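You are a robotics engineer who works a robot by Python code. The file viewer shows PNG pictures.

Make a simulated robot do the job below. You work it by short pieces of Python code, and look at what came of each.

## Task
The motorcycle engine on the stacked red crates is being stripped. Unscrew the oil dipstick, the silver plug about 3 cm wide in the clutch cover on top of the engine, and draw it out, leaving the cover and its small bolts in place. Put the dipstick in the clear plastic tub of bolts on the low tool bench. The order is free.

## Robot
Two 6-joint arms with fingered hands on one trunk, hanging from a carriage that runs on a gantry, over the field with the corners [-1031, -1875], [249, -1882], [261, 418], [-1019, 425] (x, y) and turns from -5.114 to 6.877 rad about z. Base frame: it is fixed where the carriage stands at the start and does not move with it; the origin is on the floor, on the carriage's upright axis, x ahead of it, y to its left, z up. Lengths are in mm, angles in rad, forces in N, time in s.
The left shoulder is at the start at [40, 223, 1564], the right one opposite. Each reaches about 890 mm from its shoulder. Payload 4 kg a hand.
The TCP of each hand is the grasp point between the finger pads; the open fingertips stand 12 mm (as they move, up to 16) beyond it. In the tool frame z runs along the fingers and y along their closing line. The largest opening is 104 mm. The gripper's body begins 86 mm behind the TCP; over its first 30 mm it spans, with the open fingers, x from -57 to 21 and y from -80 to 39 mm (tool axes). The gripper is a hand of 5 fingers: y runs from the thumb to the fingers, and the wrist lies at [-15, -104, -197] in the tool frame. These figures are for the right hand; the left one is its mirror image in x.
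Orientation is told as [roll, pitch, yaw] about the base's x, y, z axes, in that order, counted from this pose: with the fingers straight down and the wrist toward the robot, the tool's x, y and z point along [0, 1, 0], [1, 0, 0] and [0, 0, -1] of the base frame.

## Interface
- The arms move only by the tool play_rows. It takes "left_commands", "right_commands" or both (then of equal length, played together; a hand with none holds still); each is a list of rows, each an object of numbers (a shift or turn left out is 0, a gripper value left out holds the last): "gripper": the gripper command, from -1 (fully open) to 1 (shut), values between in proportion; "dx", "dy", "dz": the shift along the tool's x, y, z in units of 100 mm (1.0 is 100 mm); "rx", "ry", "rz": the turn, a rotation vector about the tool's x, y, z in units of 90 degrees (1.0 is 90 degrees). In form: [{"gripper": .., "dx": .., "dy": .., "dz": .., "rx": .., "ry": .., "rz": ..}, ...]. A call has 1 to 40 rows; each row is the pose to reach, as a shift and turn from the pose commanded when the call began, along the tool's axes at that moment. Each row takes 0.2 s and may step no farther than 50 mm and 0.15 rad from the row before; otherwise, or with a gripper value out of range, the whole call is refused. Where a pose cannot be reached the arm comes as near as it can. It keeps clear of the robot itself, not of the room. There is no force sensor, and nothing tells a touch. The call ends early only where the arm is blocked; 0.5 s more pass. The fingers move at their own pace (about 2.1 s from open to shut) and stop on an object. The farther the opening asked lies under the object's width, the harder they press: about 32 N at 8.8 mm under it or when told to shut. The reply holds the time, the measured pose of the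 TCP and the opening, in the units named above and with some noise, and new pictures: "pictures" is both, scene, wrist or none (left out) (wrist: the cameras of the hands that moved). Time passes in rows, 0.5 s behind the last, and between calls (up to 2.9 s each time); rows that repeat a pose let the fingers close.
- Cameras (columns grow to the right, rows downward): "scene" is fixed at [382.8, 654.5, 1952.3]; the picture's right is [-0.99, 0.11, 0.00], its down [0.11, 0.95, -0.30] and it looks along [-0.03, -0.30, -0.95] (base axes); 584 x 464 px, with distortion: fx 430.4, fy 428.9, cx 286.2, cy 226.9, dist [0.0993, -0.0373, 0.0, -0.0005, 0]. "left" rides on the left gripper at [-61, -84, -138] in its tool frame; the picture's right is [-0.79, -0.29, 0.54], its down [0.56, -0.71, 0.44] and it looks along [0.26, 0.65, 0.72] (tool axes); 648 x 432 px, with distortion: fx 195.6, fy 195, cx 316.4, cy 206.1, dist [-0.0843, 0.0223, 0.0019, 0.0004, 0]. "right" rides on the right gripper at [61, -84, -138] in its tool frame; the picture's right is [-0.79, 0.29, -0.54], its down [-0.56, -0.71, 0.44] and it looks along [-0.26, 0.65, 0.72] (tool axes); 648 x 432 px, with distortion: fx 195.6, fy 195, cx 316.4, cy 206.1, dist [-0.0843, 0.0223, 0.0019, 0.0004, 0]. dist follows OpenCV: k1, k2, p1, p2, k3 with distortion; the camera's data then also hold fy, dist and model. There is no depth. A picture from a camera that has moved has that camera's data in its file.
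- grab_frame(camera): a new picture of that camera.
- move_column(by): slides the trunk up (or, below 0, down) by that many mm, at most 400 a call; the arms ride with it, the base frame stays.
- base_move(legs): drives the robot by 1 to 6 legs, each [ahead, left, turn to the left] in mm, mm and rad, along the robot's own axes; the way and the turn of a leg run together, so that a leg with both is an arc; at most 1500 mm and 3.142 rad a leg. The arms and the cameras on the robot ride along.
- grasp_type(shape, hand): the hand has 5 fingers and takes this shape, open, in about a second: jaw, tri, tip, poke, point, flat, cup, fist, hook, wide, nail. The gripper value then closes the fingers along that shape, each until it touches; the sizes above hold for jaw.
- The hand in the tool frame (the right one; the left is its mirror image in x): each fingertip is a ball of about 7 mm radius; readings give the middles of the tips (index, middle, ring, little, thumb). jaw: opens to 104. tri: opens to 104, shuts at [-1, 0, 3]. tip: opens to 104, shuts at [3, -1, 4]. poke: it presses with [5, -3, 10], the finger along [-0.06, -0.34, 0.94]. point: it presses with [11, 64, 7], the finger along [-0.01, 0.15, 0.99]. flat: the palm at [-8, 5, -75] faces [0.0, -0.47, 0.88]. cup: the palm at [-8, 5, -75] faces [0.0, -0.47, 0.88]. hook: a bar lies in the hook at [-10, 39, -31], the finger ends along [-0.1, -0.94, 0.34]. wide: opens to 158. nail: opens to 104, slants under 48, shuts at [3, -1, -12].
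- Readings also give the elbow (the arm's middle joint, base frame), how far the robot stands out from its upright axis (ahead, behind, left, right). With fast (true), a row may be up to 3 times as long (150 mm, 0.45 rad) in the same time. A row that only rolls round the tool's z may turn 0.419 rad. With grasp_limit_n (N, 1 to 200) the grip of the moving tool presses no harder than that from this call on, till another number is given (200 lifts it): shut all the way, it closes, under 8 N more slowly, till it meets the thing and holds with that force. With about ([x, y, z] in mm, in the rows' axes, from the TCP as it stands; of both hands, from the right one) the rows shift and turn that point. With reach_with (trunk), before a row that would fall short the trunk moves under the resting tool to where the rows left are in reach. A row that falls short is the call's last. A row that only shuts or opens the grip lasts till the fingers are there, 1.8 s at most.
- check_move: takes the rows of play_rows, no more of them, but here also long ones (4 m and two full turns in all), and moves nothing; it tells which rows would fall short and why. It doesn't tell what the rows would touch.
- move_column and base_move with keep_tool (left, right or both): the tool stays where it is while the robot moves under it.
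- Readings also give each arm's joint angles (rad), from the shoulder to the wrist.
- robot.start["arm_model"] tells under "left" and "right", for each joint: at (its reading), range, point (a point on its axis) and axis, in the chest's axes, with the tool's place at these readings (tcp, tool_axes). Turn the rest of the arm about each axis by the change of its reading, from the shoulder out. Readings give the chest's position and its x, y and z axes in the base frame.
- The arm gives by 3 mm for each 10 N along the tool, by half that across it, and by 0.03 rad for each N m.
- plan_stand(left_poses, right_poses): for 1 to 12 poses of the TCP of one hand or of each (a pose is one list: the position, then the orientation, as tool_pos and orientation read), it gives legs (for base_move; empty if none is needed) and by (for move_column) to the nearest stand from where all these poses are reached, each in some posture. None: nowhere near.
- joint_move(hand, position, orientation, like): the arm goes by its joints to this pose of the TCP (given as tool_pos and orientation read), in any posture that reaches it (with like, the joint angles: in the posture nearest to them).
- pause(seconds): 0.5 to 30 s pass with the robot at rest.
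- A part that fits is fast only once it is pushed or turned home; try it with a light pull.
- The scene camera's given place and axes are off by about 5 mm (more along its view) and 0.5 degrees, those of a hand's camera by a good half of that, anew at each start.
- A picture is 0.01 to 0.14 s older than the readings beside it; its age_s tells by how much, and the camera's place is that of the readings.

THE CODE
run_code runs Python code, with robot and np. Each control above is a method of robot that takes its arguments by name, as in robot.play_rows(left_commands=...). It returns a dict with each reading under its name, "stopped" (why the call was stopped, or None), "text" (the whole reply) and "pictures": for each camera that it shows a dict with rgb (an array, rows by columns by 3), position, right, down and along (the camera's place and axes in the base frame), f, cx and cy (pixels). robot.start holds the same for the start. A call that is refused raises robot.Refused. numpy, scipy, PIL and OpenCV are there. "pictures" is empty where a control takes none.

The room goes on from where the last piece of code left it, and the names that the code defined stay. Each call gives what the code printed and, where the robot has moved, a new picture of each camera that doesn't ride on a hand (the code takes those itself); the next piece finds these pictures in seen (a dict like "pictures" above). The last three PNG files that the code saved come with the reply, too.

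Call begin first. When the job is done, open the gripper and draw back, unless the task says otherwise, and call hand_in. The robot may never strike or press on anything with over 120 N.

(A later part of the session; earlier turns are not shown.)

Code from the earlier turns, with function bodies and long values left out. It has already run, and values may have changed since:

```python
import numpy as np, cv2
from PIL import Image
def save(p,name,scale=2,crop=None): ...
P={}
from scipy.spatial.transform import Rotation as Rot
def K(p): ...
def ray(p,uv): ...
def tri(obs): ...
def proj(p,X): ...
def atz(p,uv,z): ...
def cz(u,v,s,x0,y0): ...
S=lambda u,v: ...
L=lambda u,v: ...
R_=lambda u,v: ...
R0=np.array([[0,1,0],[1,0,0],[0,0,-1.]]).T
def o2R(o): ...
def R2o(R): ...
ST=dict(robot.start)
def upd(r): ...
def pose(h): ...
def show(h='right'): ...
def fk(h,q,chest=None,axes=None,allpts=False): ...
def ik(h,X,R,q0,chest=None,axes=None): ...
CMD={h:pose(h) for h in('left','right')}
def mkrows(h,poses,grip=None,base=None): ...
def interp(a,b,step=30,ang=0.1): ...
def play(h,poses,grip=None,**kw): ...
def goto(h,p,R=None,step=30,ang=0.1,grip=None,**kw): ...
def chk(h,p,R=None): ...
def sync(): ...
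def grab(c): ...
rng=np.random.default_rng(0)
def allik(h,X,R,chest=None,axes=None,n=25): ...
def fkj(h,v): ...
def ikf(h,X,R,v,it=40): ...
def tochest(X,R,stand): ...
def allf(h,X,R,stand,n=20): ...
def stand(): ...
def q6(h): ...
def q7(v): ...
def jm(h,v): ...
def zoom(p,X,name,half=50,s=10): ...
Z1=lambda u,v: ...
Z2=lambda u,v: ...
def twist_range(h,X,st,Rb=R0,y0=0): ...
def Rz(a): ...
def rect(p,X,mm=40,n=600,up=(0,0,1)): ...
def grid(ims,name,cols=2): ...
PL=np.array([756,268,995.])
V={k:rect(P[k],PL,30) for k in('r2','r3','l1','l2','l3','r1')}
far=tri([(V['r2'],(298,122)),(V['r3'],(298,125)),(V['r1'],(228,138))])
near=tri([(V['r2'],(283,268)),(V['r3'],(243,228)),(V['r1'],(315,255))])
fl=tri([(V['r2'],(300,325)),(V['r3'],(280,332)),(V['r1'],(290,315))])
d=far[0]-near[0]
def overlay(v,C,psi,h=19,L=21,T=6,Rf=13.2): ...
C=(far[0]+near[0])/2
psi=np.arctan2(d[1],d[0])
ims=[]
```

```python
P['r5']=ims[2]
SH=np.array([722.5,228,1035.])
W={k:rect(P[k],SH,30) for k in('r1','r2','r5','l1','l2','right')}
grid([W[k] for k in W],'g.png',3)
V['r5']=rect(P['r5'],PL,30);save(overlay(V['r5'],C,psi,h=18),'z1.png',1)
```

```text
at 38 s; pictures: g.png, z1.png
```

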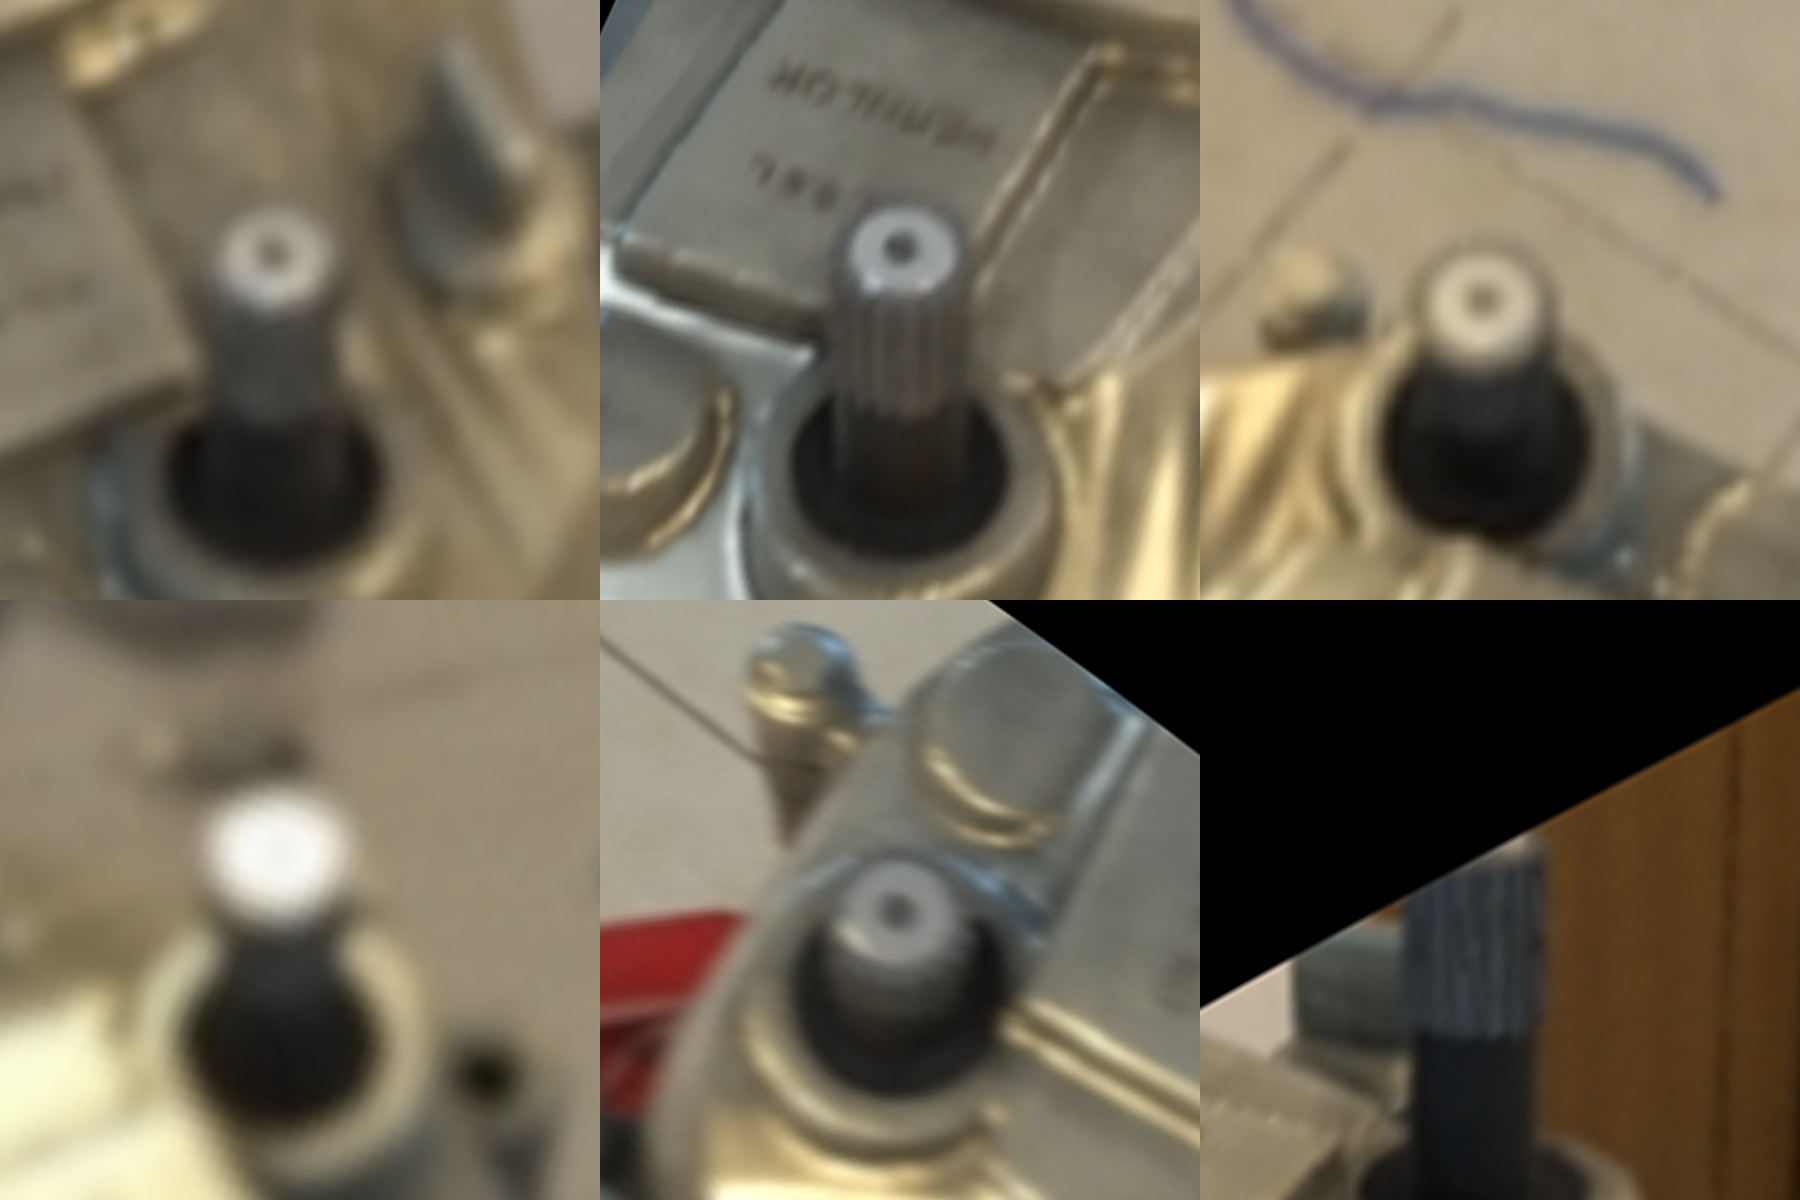

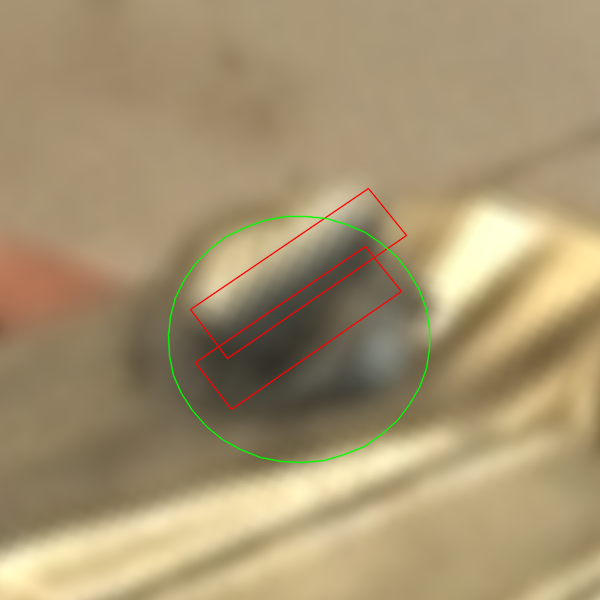

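```python
SHT,e=tri([(W['r1'],(272,255)),(W['r2'],(301,246)),(W['r5'],(283,299))]);print(SHT,e)
print(tri([(W['l1'],(277,253)),(W['l2'],(298,307))]))
print(tri([(W['r1'],(272,255)),(W['r2'],(301,246)),(W['r5'],(283,299)),(W['l1'],(277,253)),(W['l2'],(298,307))]))
# tab centre incl. r5
print(tri([(V['r2'],(290,195)),(V['r3'],(271,177)),(V['r1'],(271,197)),(V['r5'],(280,255))]))
print(tri([(V['r2'],(300,325)),(V['r3'],(280,332)),(V['r1'],(290,315)),(V['r5'],(280,315))]))
play('right',[CMD['right']],0.8)
for h,X,y in(('left',[250,480,1120],0.1),('right',[520,250,1200],0.85)):
    print(h,allf(h,X,Rz(y)@R0,stand()));chk(h,X,Rz(y)@R0)
```

```text
[ 721.227  230.532 1040.166] [1.1, 0.3, 1.3]
(array([ 724.433,  229.529, 1041.718]), [0.3, 0.3])
(array([ 722.476,  229.855, 1041.318]), [2.5, 1.0, 1.2, 1.9, 2.0])
(array([ 754.155,  269.393, 1009.639]), [0.4, 2.0, 0.6, 1.8])
(array([755.505, 268.812, 990.588]), [0.8, 2.1, 0.8, 1.7])
left [array([-0.049,  0.3  ,  2.085,  0.724, -1.49 , -0.61 ]), array([-0.027,  0.589,  1.757, -2.101,  1.226,  2.35 ])]
every row is in reach
left fingertips at the last pose, as now bent (base frame): [[308.0, 477.0, 1119.0], [307.0, 498.0, 1118.0], [305.0, 519.0, 1122.0], [299.0, 542.0, 1140.0], [191.0, 476.0, 1120.0]]
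right []
right hand would fall short: row 1, 2, 3, 4, 5, 6 (row 1: the arm would meet the robot's body; short by 25.0 mm and 0.07 rad; no clear posture reaches the last pose from here; it does with the tool turned by [-0.035, 0.524, 0.0] rad about the base axes; with reach_with the robot looks for a place from which the rows are in reach)
right fingertips at the last pose, as now bent (base frame): [[524.0, 263.0, 1196.0], [537.0, 252.0, 1196.0], [536.0, 228.0, 1255.0], [547.0, 215.0, 1262.0], [513.0, 240.0, 1197.0]]
at 39 s; pictures: scene
```

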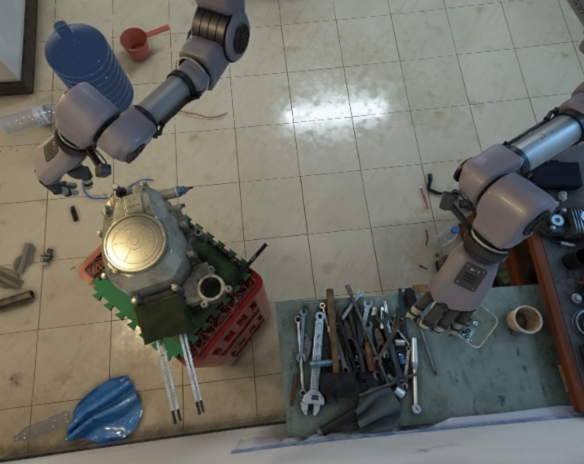

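```python
CAMT={'left':(np.array([-61,-84,-138.]),np.array([[-.79,-.29,.54],[.56,-.71,.44],[.26,.65,.72]])),'right':(np.array([61,-84,-138.]),np.array([[-.79,.29,-.54],[-.56,-.71,.44],[-.26,.65,.72]]))}
st=stand();A=Rz(st[3]);res=[]
TG=np.array([755,269,1060.])
for i in range(60000):
    v=rng.uniform([-.3,-.36,.3,-1.3,-1.8,-1.8],[1.6,.5,2.2,1.3,.3,1.8])
    X,R,J,Pp=fkj('left',v);X=st[:3]+A@X;R=A@R
    c=X+R@CAMT['left'][0];d=CAMT['left'][1]@(R.T@(TG-c))
    if d[2]<=0: continue
    x,y=d[:2]/d[2]
    if not(.35<x<1.4 and -.9<y<.9): continue
    el=np.degrees(np.arcsin((c[2]-TG[2])/np.linalg.norm(d)))
    if el>22 or X[2]<1000: continue
    res.append((np.linalg.norm(d),el,x,y,X,R2o(R),c,v))
res.sort(key=lambda a:a[0])
for a in res[:10]: print('%.0f %.0f %.2f %.2f'%a[:4],*a[4:])
```

```text
230 9 1.16 -0.80 [ 562.233  191.287 1094.072] [ 3.107  1.051 -1.161] [ 548.792  363.419 1097.362] [ 0.564 -0.336  0.502  1.062 -1.674  1.109]
231 10 0.86 -0.00 [ 608.85   240.723 1096.947] [ 2.07   0.97  -1.944] [ 576.443  410.334 1098.609] [ 0.715 -0.35   0.411  0.966 -1.595  1.69 ]
234 14 0.65 -0.35 [ 604.854  231.676 1024.233] [-1.722  1.033  0.32 ] [ 550.394  367.045 1116.593] [ 0.569 -0.357  0.483  0.88  -1.193  0.62 ]
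243 16 0.79 -0.26 [ 698.541  424.135 1096.708] [ 0.165 -0.784 -0.129] [ 540.58   361.158 1126.761] [ 0.574 -0.329  0.793  1.287 -0.702 -1.796]
258 5 0.74 0.24 [ 606.465  266.096 1023.326] [ 2.595  1.412 -1.298] [ 544.281  415.912 1082.564] [ 0.52  -0.341  0.62   0.81  -1.286  1.374]
261 17 1.30 -0.60 [ 638.09   459.479 1006.219] [-0.378 -0.228  0.518] [ 540.224  397.124 1134.106] [ 0.73  -0.317  0.442  0.663 -0.506 -0.694]
265 7 0.85 -0.15 [ 576.714  231.791 1044.867] [-2.91   1.3   -0.645] [ 520.761  387.742 1093.546] [ 0.356 -0.339  0.873  0.876 -1.451  1.223]
272 6 1.21 -0.08 [ 544.925  254.837 1029.109] [ 2.926  1.404 -1.283] [ 528.391  416.558 1087.366] [ 0.582 -0.289  0.532  0.792 -1.533  1.15 ]
279 12 0.80 -0.74 [ 642.623  467.384 1027.851] [-0.048 -0.447  0.124] [ 513.779  396.672 1118.515] [ 0.636 -0.297  0.664  0.841 -0.628 -1.265]
280 19 0.51 -0.45 [ 656.879  432.226 1062.118] [ 0.024 -0.428 -0.113] [ 517.34   383.403 1151.372] [ 0.601 -0.356  0.824  0.705 -0.845 -1.278]
at 39 s; pictures: none, as the robot has not moved
```

```python
goto('right',[755,269,1150],Rz(1.1)@R0);show()
LP=(np.array([600,445,1165.]),o2R([0,-0.45,-0.1]))
print(allf('left',LP[0],LP[1],stand()));chk('left',*LP)
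```

```text
right t 41.7 [755.9, 268.4, 1151.2] [-0.003, 0.002, 1.101] open 10.1 q [0.244, 0.08, 0.0, 1.805, 0.166, -1.407, -0.122] elb [503.3, -31.2, 1240.6] chest [210.0, -10.3, 1562.7] [212.3, -8.7, 0.945]
[array([ 0.448, -0.152,  1.134, -2.269,  1.062,  1.883]), array([ 0.427, -0.36 ,  1.43 ,  0.569, -1.233, -1.016])]
left hand would fall short: row 9, 10, 11, 12 (row 9: the arm would meet the robot's body; short by 37.0 mm and 0.087 rad; another posture of the arm reaches the last pose; with reach_with the robot looks for a place from which the rows are in reach)
left fingertips at the last pose, as now bent (base frame): [[652.0, 430.0, 1189.0], [655.0, 451.0, 1188.0], [655.0, 472.0, 1192.0], [647.0, 497.0, 1206.0], [547.0, 452.0, 1139.0]]
at 42 s; pictures: scene
```

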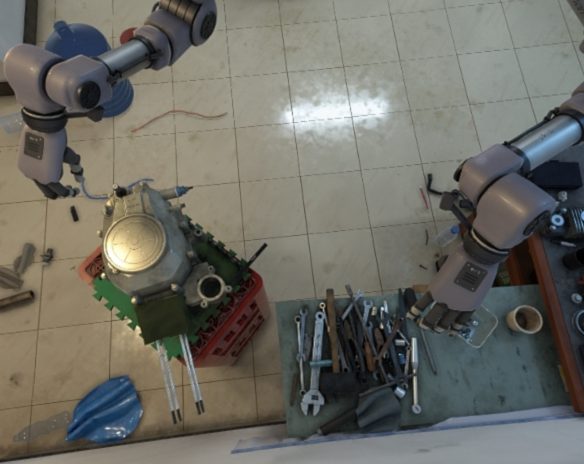

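```python
def ok(h,p,R):
    t=robot.check_move(**{h+'_commands':mkrows(h,interp(CMD[h],(np.array(p,float),R),45,.14))})['text'];return t.startswith('every row'),t
for X in([600,520,1165],[560,520,1165],[560,560,1165],[520,500,1165]):
    print(X,ok('left',X,o2R([0,-0.45,-0.15]))[1][:120])
```

```text
[600, 520, 1165] every row is in reach
left fingertips at the last pose, as now bent (base frame): [[651.0, 503.0, 1189.0], [655.0, 523.0
[560, 520, 1165] every row is in reach
left fingertips at the last pose, as now bent (base frame): [[611.0, 503.0, 1189.0], [615.0, 523.0
[560, 560, 1165] every row is in reach
left fingertips at the last pose, as now bent (base frame): [[611.0, 543.0, 1189.0], [615.0, 563.0
[520, 500, 1165] every row is in reach
left fingertips at the last pose, as now bent (base frame): [[571.0, 483.0, 1189.0], [575.0, 503.0
at 42 s; pictures: scene
```

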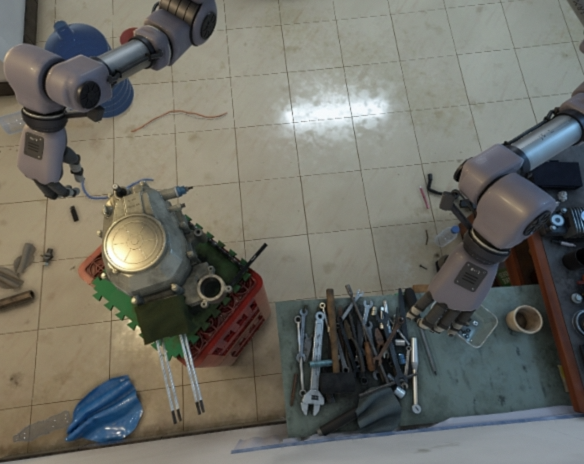

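```python
goto('left',[600,510,1165],o2R([0,-0.45,-0.2]));show('left')
cam=grab('left')['position'];b=np.arctan2(cam[1]-269,cam[0]-755)
goto('right',[755,269,1150],Rz(b-np.pi/2)@R0);show()
def profile(p,h='right'):
    X,R=pose(h);v=rect(p,X+R@[0,0,-45],90,720);im=v['rgb'].copy()
    for y in range(-70,71,10): cv2.polylines(im,[proj(v,np.array([X+R@[0,y,z] for z in(-100,20)])).round().astype(np.int32)],False,(255,0,0) if y in(0,-40,40) else (255,255,0),1)
    for z in range(-100,21,20): cv2.polylines(im,[proj(v,np.array([X+R@[0,y,z] for y in(-70,70)])).round().astype(np.int32)],False,(255,0,0) if z in(0,-40) else (255,255,0),1)
    return cv2.addWeighted(im,.4,v['rgb'],.6,0)
a=grab('left');i1=profile(a);play('right',[CMD['right']],0.5);i2=profile(grab('left'))
grid([i1,i2],'g.png');save(a,'l.png',2)
```

```text
left t 45.7 [601.2, 510.0, 1166.2] [-0.001, -0.449, -0.198] open 103.7 q [0.651, -0.199, 0.0, 1.124, 0.801, -1.236, -1.124] elb [241.6, 298.8, 1311.5] chest [210.1, -10.4, 1562.7] [212.3, -8.8, 0.945]
right t 46.6 [756.3, 267.6, 1151.4] [0.0, 0.0, 0.963] open 10.1 q [0.237, 0.037, 0.0, 1.799, 0.044, -1.391, -0.009] elb [489.8, -26.2, 1235.7] chest [210.1, -10.4, 1562.7] [212.3, -8.8, 0.945]
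at 47 s; pictures: scene, g.png, l.png
```

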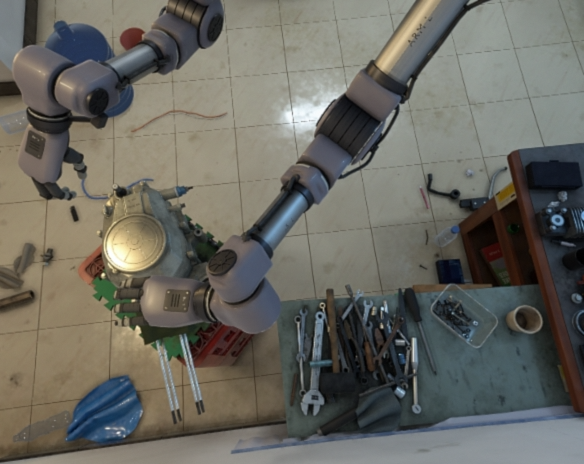

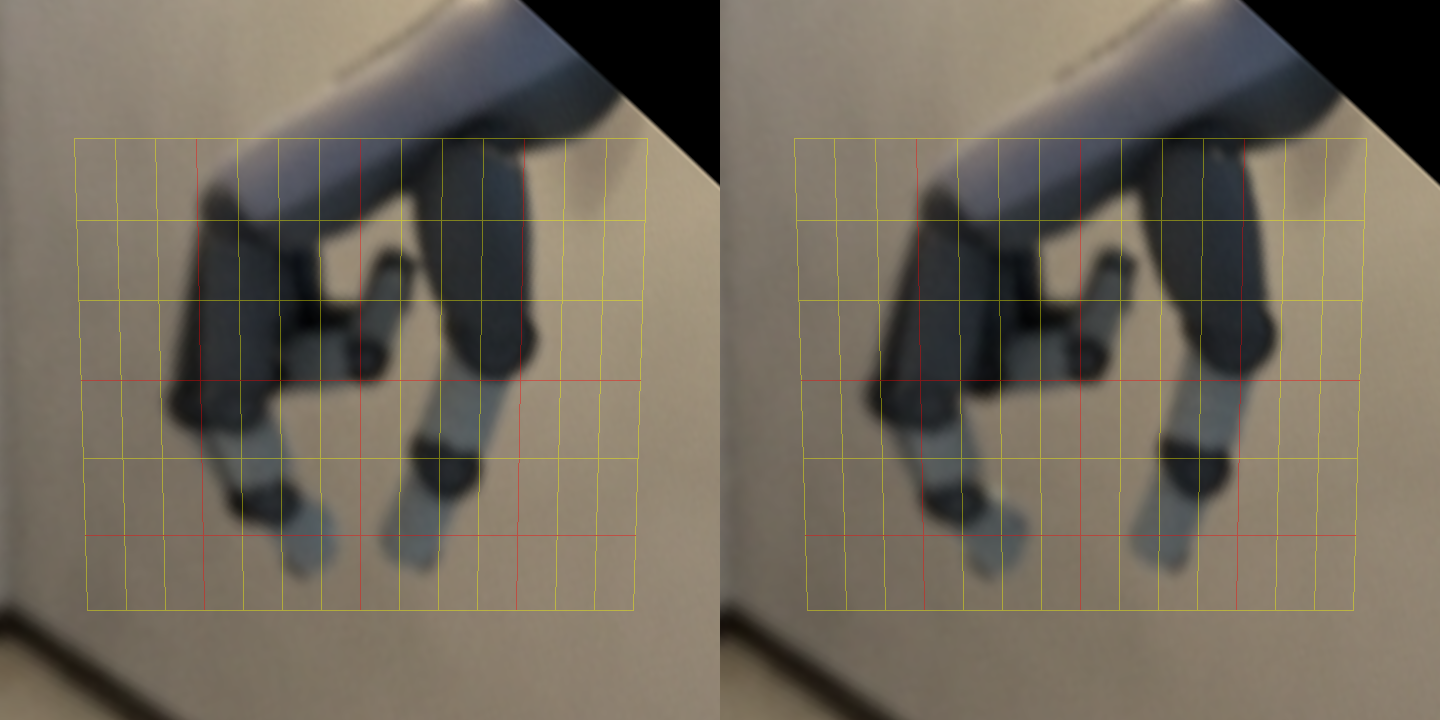

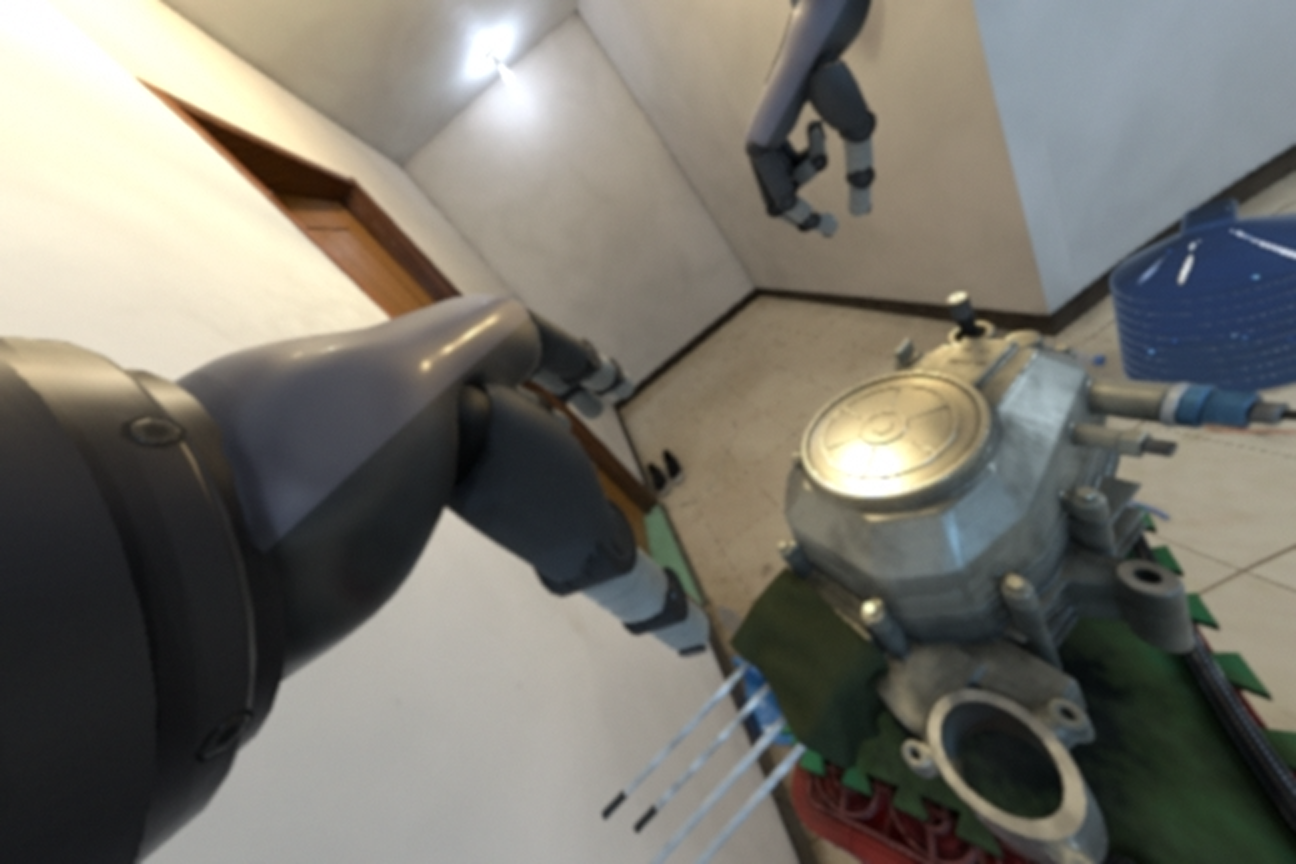

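```python
AX=np.array([755.0,269.2]);OFF=np.array([-1.0,0,0])
def gp(psi,z):
    R=Rz(psi)@R0;return np.r_[AX,z]-R@OFF,R
sync()
goto('right',*gp(0.21,1070));show()
sync()
goto('right',*gp(0.21,1028),step=10);show()
def look(name='g.png',X=None,mm=45):
    X=np.r_[AX,1008] if X is None else X
    a=grab('right');b=grab('left');P['lastR']=a;P['lastL']=b
    va=rect(a,X,mm,700);vb=rect(b,X,mm*1.3,700)
    Xt,Rt=pose('right');out=[]
    for v in(va,vb):
        im=v['rgb'].copy()
        for i in(0,1,4):
            u=proj(v,Xt+Rt@np.array(ST['right_fingertips'][i]))[0];cv2.circle(im,(int(u[0]),int(u[1])),3,(0,255,255),-1)
        cv2.polylines(im,[proj(v,np.array([np.r_[AX,991],np.r_[AX,1009.6]])).round().astype(np.int32)],False,(255,0,0),1)
        out.append(im)
    grid(out,name);return va,vb
va,vb=look()
```

```text
right t 49.4 [755.7, 271.1, 1069.4] [0.002, -0.004, 0.21] open 25.0 q [0.236, -0.147, 0.0, 1.426, -0.604, -1.196, 0.824] elb [440.3, 7.7, 1239.4] chest [210.1, -10.5, 1562.7] [212.3, -8.8, 0.945]
right t 50.8 [754.5, 271.0, 1027.4] [-0.003, 0.006, 0.211] open 25.0 q [0.234, -0.131, 0.0, 1.295, -0.616, -1.094, 0.897] elb [440.0, 6.0, 1241.0] chest [210.1, -10.4, 1562.7] [212.3, -8.8, 0.945]
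at 51 s; pictures: scene, g.png
```

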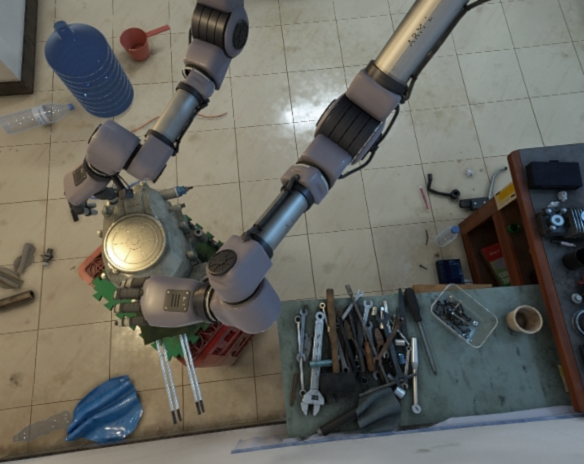

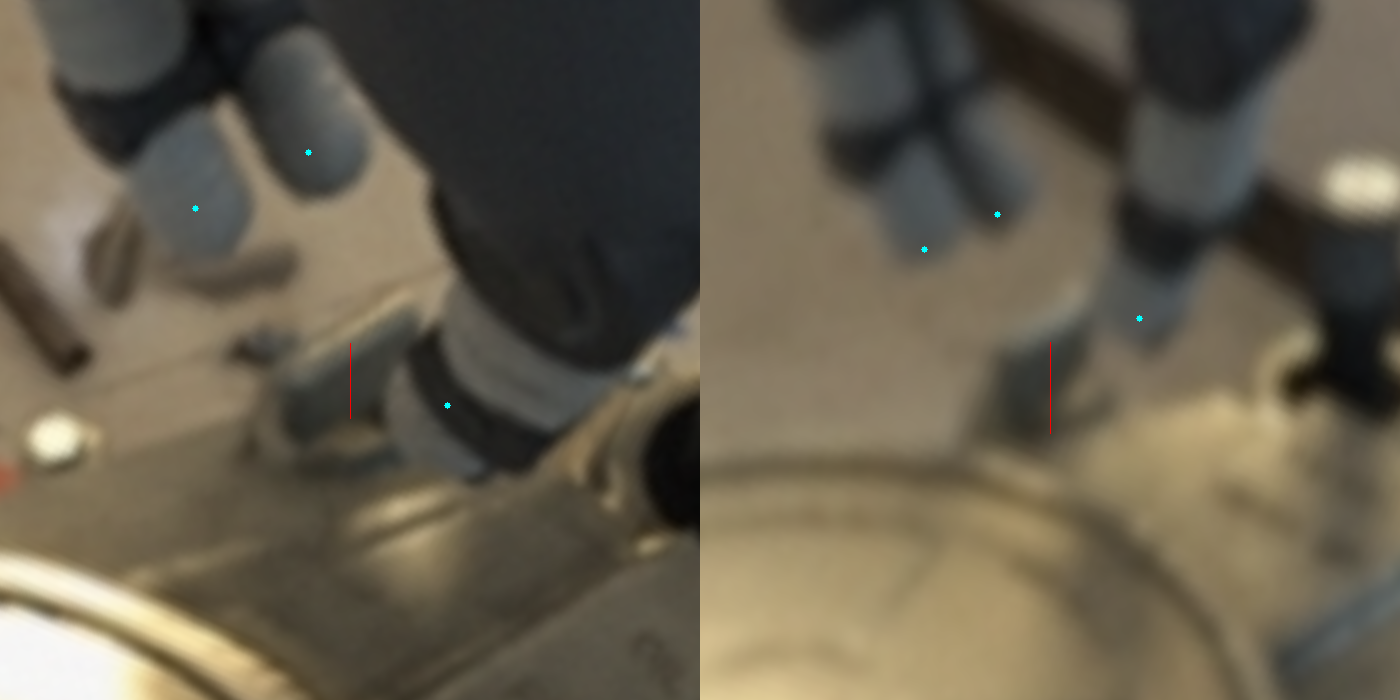

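```python
def arc(p0,p1,z0,z1=None,da=0.08):
    z1=z0 if z1 is None else z1;n=int(np.ceil(abs(p1-p0)/da))
    return [gp(p0+(p1-p0)*k/n,z0+(z1-z0)*k/n) for k in range(1,n+1)]
goto('right',*gp(0.21,1040));OB={0.21:grab('right')}
print(robot.check_move(right_commands=mkrows('right',arc(.21,3.4,1040,da=.1)))['text'])
pv=.21
for a in(1.2,2.0,2.7):
    play('right',arc(pv,a,1040,da=.1));pv=a;show();print(pose('right')[0]-CMD['right'][0]);OB[a]=grab('right')
VV={a:rect(p,np.r_[AX,1000],25) for a,p in OB.items()}
grid([overlay(v,np.r_[AX,1009.6],1.78,h=19) for v in VV.values()],'g.png')
```

```text
right hand would fall short: row 28, 29, 30, 31, 32 (row 28: the arm is stretched; short by 1.0 mm and 0.07 rad; the last pose is in reach with the trunk moved by -100.0 mm; with reach_with the robot looks for a place from which the rows are in reach)
right fingertips at the last pose, as now bent (base frame): [[737.0, 256.0, 1035.0], [732.0, 273.0, 1035.0], [754.0, 295.0, 1094.0], [752.0, 311.0, 1101.0], [774.0, 273.0, 1036.0]]
right t 54.0 [752.1, 269.0, 1039.1] [0.002, 0.009, 1.197] open 25.0 q [0.195, 0.084, 0.0, 1.522, 0.255, -1.103, -0.284] elb [494.3, -49.4, 1232.3] chest [210.1, -10.5, 1562.7] [212.3, -8.8, 0.945]
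[-1.968 -0.562 -0.9  ]
right t 56.0 [753.2, 268.7, 1039.5] [0.008, 0.0, 2.002] open 25.0 q [0.389, 0.222, 0.0, 1.29, 0.792, -1.403, -1.131] elb [568.1, -24.6, 1260.9] chest [210.2, -10.5, 1562.7] [212.3, -8.8, 0.945]
[-0.891 -0.084 -0.5  ]
right t 58.0 [754.2, 267.7, 1039.7] [0.002, -0.006, 2.704] open 25.0 q [0.717, 0.18, 0.0, 0.764, 0.754, -1.696, -1.871] elb [610.5, 56.6, 1327.0] chest [210.1, -10.4, 1562.7] [212.3, -8.8, 0.945]
[-0.373 -0.596 -0.3  ]
at 58 s; pictures: scene, g.png
```

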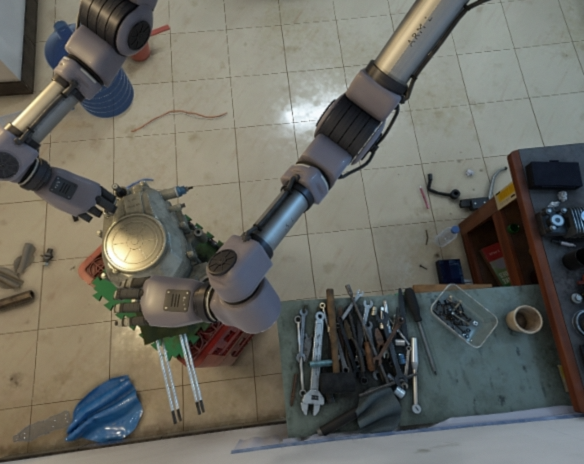

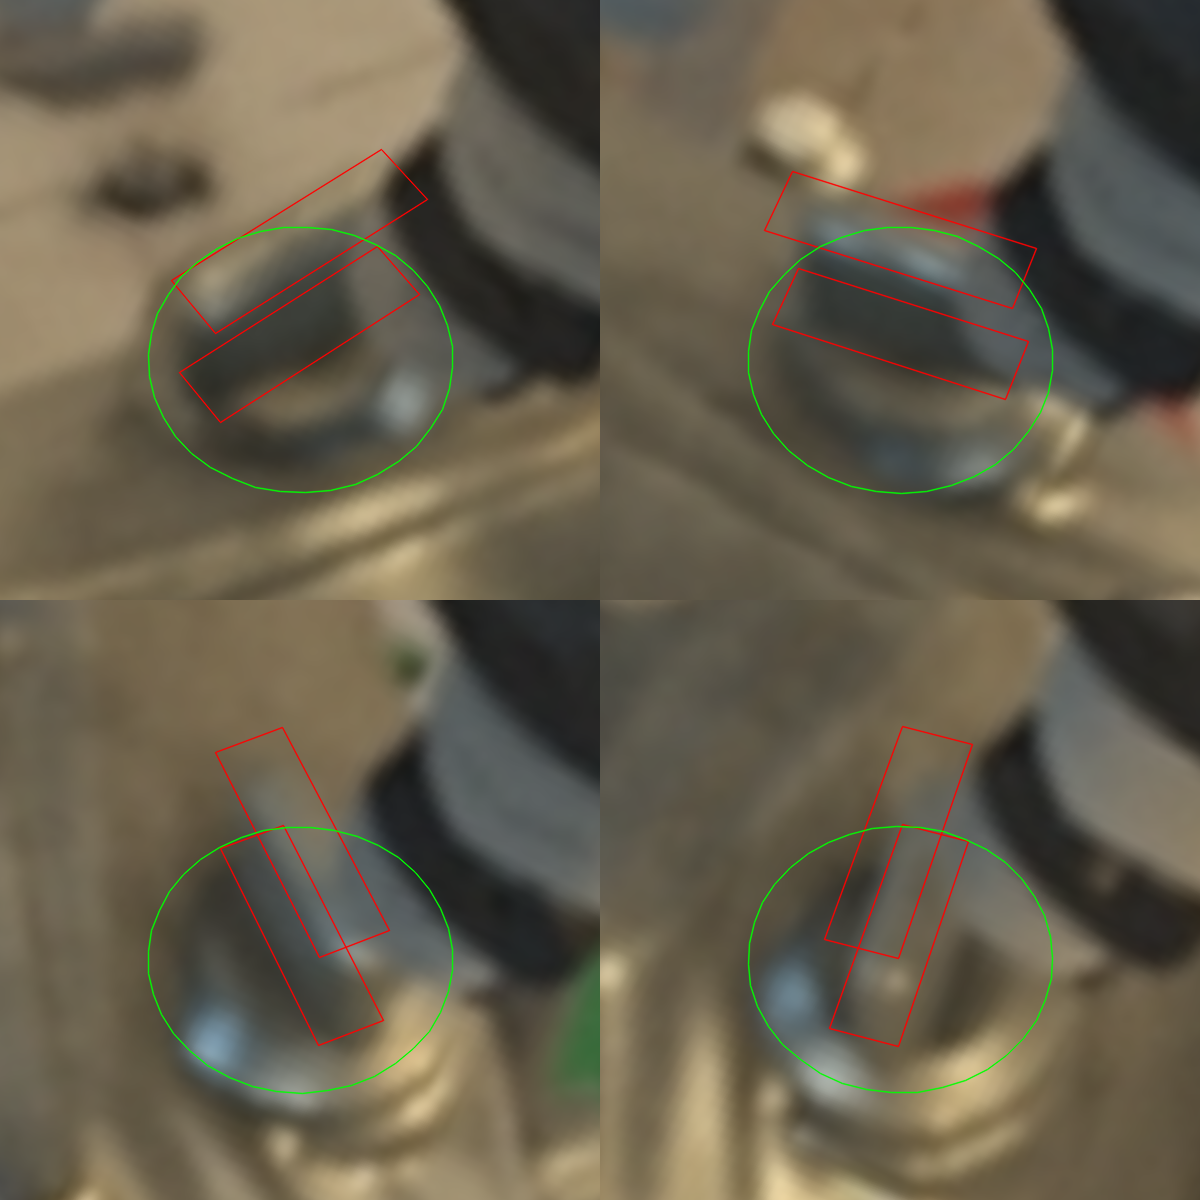

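```python
AX=np.array([756.0,268.4])
Z3=lambda u,v:(P['r2'],cz(u,v,12,116,122))
for a,b in(((225,712),(445,155)),((320,775),(295,165)),((760,605),(150,525))):
    X,e=tri([Z1(*a),Z3(*b)]);print(X,e,np.linalg.norm(X[:2]-AX),np.arctan2(*(X[:2]-AX)[::-1]))
for dz in(0,-50,-100,-150):
    s=stand();s[2]+=dz
    print(dz,[twist_range('right',np.r_[AX,z],s,y0=1.)[:2] for z in(1004,1040,1150)])
# top-down ortho views at several assumed heights
def ortho(p,z,half=60,n=600):
    u,v=np.meshgrid(np.arange(n),np.arange(n));pts=np.stack([AX[0]+(u.ravel()-n/2)*2*half/n,AX[1]-(v.ravel()-n/2)*2*half/n,np.full(n*n,z)],1)
    m=proj(p,pts).reshape(n,n,2).astype('f4');im=cv2.remap(np.ascontiguousarray(p['rgb']),m[...,0],m[...,1],cv2.INTER_CUBIC)
    for r_ in(10,20,30,40,50): cv2.circle(im,(n//2,n//2),int(r_*n/2/half),(255,0,0),1)
    return im
grid([ortho(p,995) for p in(P['l2'],P['r2'],P['r3'],OB[2.7],OB[2.0],OB[0.21])],'g.png',3)
```

```text
[ 743.562  307.92  1001.144] [1.1, 1.1] 41.431409101424435 1.875709746492173
[ 734.172  301.67  1001.138] [2.6, 2.6] 39.79135127364569 2.151427960924617
[ 736.219  252.898 1005.125] [1.5, 1.5] 25.13170619584527 -2.4768686384027605
0 [(-1.0999999999999999, 2.6000000000000014), (-1.4000000000000001, 2.9000000000000017), (-1.0999999999999999, 2.7000000000000015)]
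-50 [(-1.5000000000000002, 3.0000000000000018), (-1.8000000000000005, 3.300000000000002), (-0.8999999999999998, 2.5000000000000013)]
-100 [(-1.9000000000000006, 3.400000000000002), (-1.2, 2.8000000000000016), (-0.6999999999999998, 2.4000000000000012)]
Traceback (most recent call last):
  File "code28", line 8, in <module>
    print(dz,[twist_range('right',np.r_[AX,z],s,y0=1.)[:2] for z in(1004,1040,1150)])
              ~~~~~~~~~~~~~~~~~~~~~~~~~~~~~~~~~~~~~~~~^^^^
TypeError: 'NoneType' object is not subscriptable
at 58 s; pictures: none, as the robot has not moved
```

```python
def ortho(p,z,half=60,n=600):
    u,v=np.meshgrid(np.arange(n),np.arange(n));pts=np.stack([AX[0]+(u.ravel()-n/2)*2*half/n,AX[1]-(v.ravel()-n/2)*2*half/n,np.full(n*n,z)],1)
    m=proj(p,pts).reshape(n,n,2).astype('f4');im=cv2.remap(np.ascontiguousarray(p['rgb']),m[...,0],m[...,1],cv2.INTER_CUBIC)
    for r_ in(20,30,40,50): cv2.circle(im,(n//2,n//2),int(r_*n/2/half),(255,0,0),1)
    return im
grid([ortho(p,1000) for p in(P['l2'],P['r2'],P['r3'],OB[2.7],OB[2.0],OB[0.21])],'g.png',3)
```

```text
at 58 s; pictures: g.png
```

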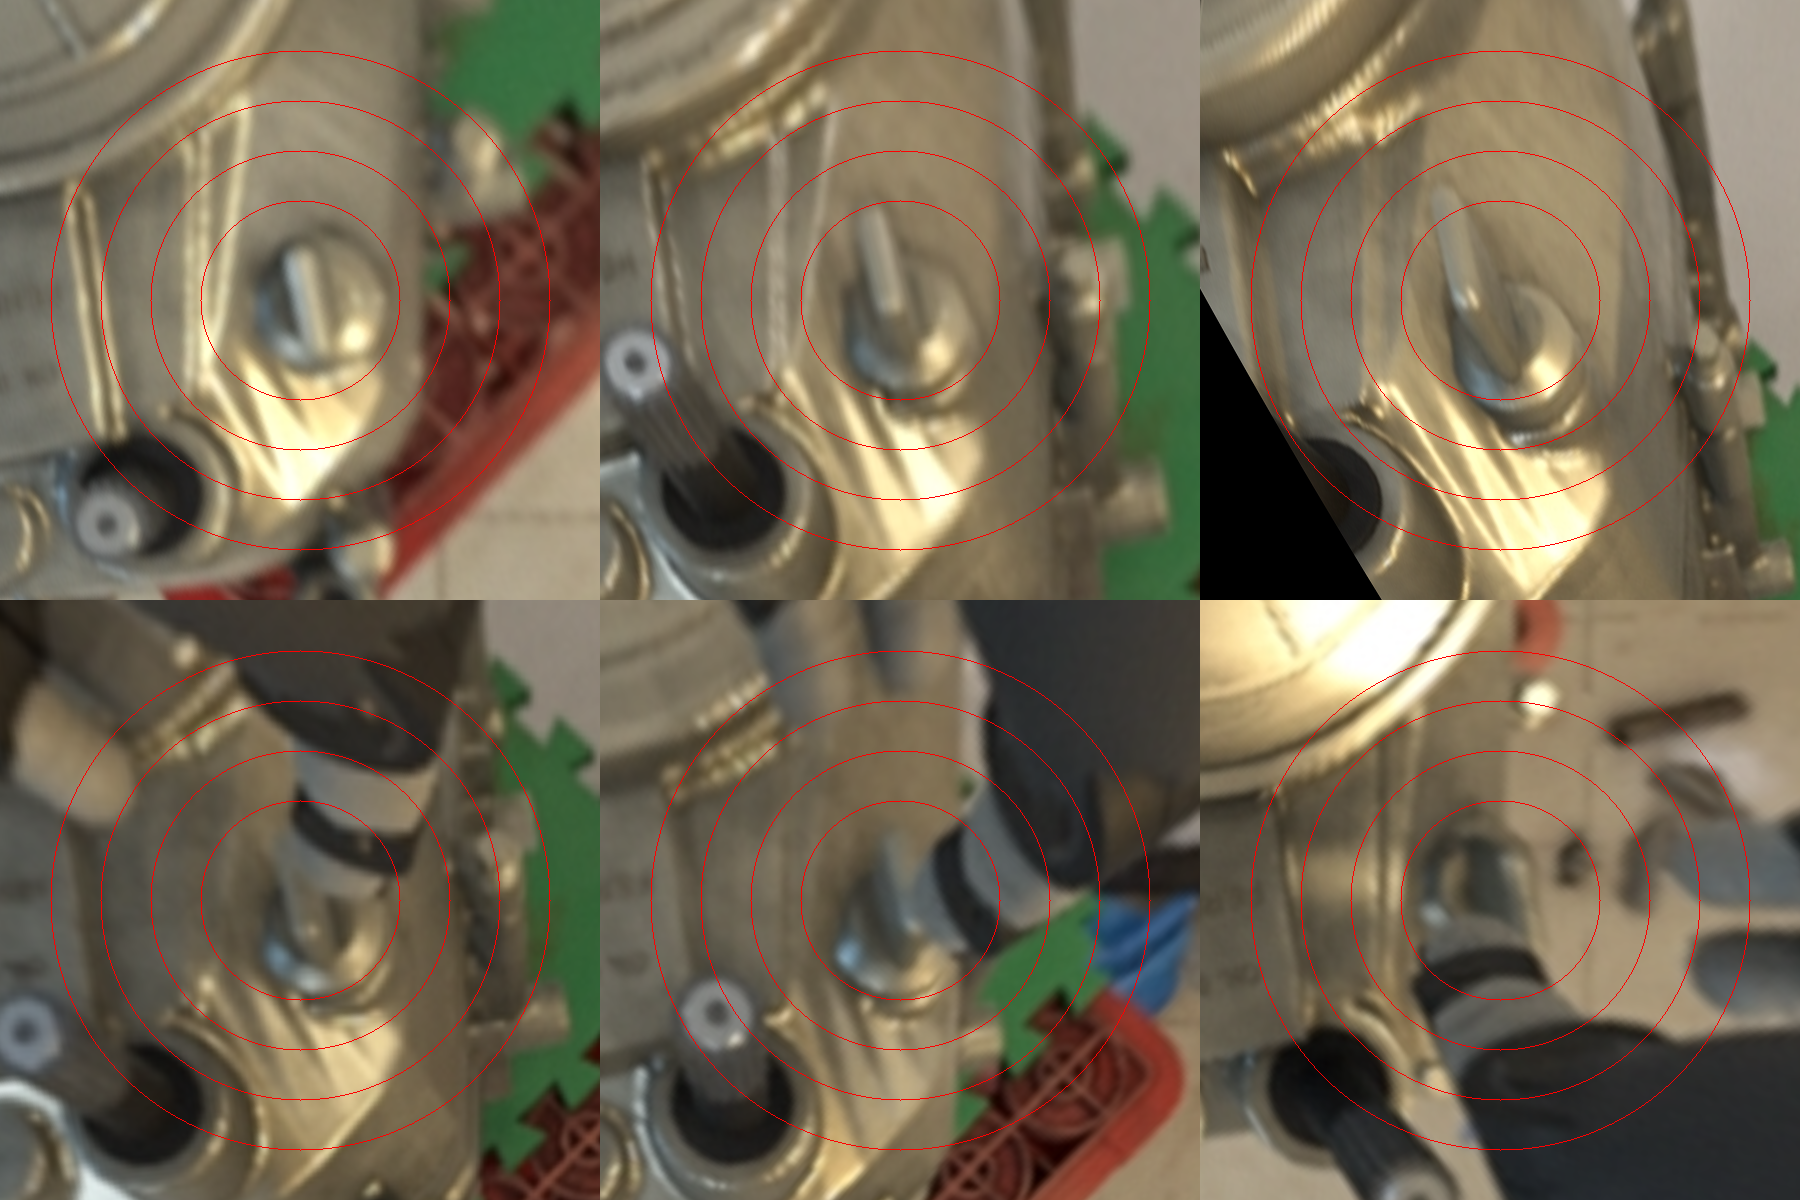

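```python
goto('right',*gp(2.7,1050))
play('right',arc(2.7,0.21,1050,da=.12),0.72)
r=upd(robot.move_column(by=-65,keep_tool='both'));show();show('left');sync()
goto('right',*gp(0.21,1024),step=8);show();print(pose('right')[0]-CMD['right'][0])
va,vb=look()
```

```text
right t 65.0 [754.7, 268.6, 1049.6] [0.0, 0.004, 0.211] open 13.4 q [0.26, -0.159, 0.0, 1.55, -0.586, -1.328, 0.738] elb [441.3, 18.2, 1174.5] chest [211.4, -10.7, 1498.1] [212.3, -8.8, 0.945]
left t 65.0 [599.0, 509.7, 1166.6] [-0.001, -0.449, -0.198] open 103.7 q [0.668, -0.222, 0.0, 1.293, 0.742, -1.361, -0.979] elb [250.3, 296.6, 1254.2] chest [211.4, -10.7, 1498.1] [212.3, -8.8, 0.945]
right t 66.2 [754.5, 269.0, 1024.4] [-0.002, 0.004, 0.211] open 13.4 q [0.246, -0.152, 0.0, 1.485, -0.592, -1.262, 0.782] elb [438.6, 13.4, 1176.1] chest [211.4, -10.7, 1498.1] [212.3, -8.8, 0.945]
[-1.292 -0.378  0.4  ]
at 66 s; pictures: scene, g.png
```

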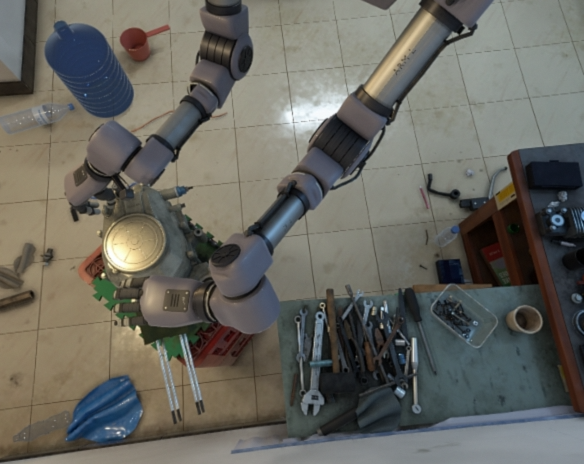

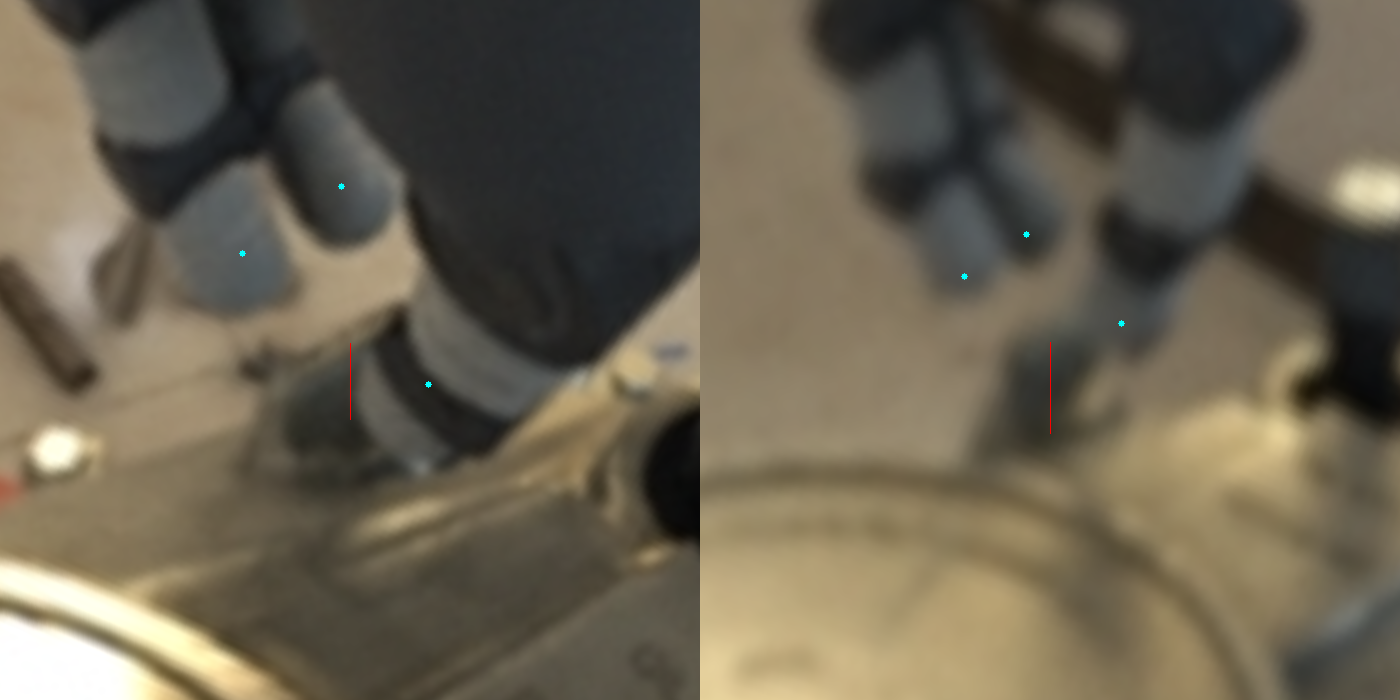

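```python
def st_():
    X,R=pose('right');print('t',ST['clock'],'pos',X,'err',X-CMD['right'][0],'rot err',Rot.from_matrix(R@CMD['right'][1].T).as_rotvec(),'open',ST['right_opening'],'tips',[ST['right_fingertips'][i] for i in(0,1,4)])
sync()
for z in(1016,1010,1006.5):
    X,R=gp(0.21,z);goto('right',X+R@[0,1,0],R,step=3);st_()
va,vb=look()
```

```text
t 67.2 pos [ 757.8  270.  1016.6] err [1.03  0.414 0.6  ] rot err [-0.001 -0.005 -0.   ] open 13.4 tips [[6.2, 14.2, 4.2], [-9.9, 15.5, 3.7], [-0.2, -15.1, 3.5]]
t 67.9 pos [ 758.3  271.  1009.3] err [ 1.53   1.414 -0.7  ] rot err [ 0.    -0.005 -0.   ] open 13.4 tips [[6.2, 14.2, 4.2], [-9.9, 15.5, 3.7], [-0.2, -15.1, 3.5]]
t 68.8 pos [ 756.9  271.9 1005.4] err [ 0.13   2.314 -1.1  ] rot err [-0.001 -0.005 -0.   ] open 13.4 tips [[6.2, 14.2, 4.2], [-9.9, 15.5, 3.7], [-0.2, -15.1, 3.5]]
at 69 s; pictures: scene, g.png
```

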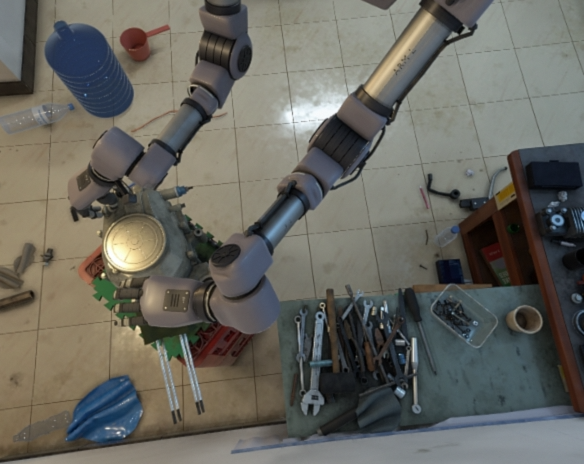

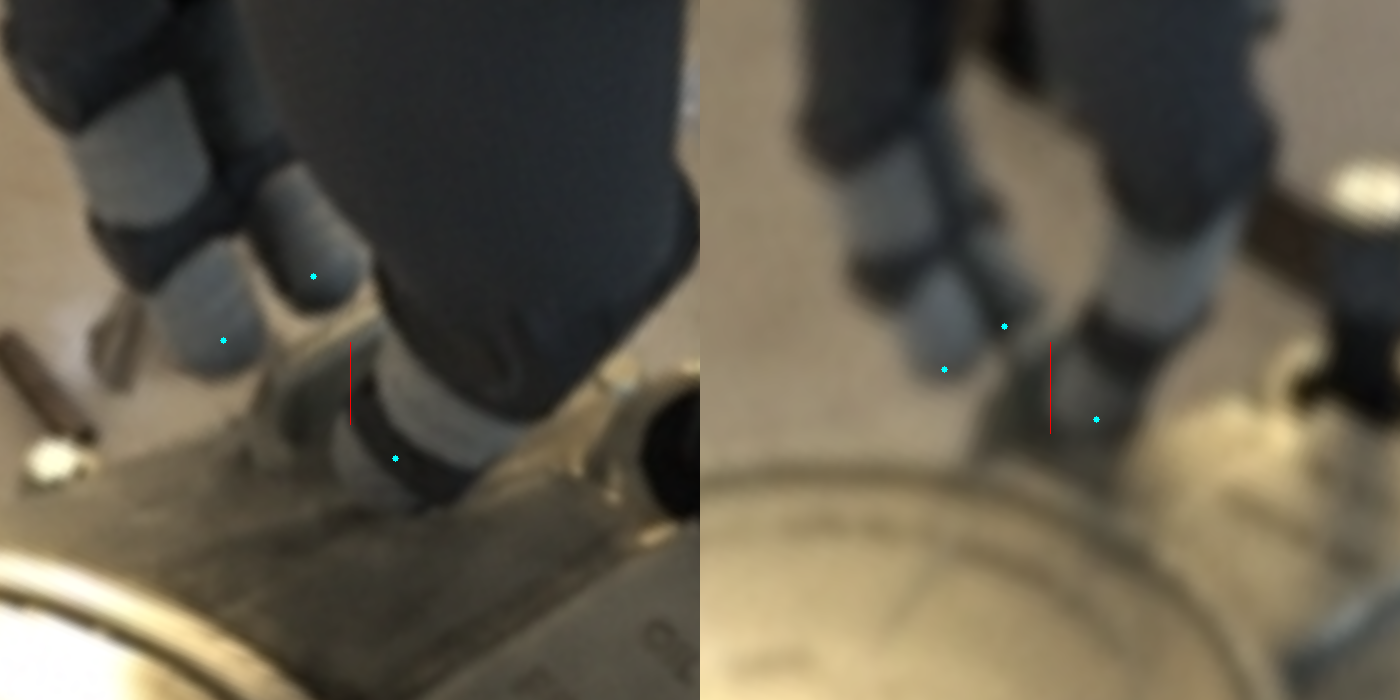

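```python
CMD['right']=(pose('right')[0],CMD['right'][1])
goto('right',*gp(0.21,1005.0),step=3);st_()
play('right',[CMD['right']]*2,1.0);st_()
play('right',[CMD['right']]*2,1.0);st_()
va,vb=look()
```

```text
t 69.5 pos [ 756.9  269.3 1005.1] err [ 1.108 -0.078  0.1  ] rot err [ 0.    -0.005 -0.   ] open 13.5 tips [[6.2, 14.2, 4.2], [-9.9, 15.5, 3.7], [-0.2, -15.1, 3.5]]
t 71.0 pos [ 757.   269.6 1004.6] err [ 1.208  0.222 -0.4  ] rot err [-0.    -0.007  0.001] open 0.0 tips [[6.3, 7.2, 4.5], [-10.0, 6.8, 4.2], [0.5, -6.9, 2.0]]
t 71.6 pos [ 757.   269.5 1004.7] err [ 1.208  0.122 -0.3  ] rot err [-0.    -0.007  0.003] open 0.0 tips [[6.3, 7.2, 4.5], [-10.0, 6.8, 4.2], [0.5, -6.9, 2.0]]
at 72 s; pictures: scene, g.png
```

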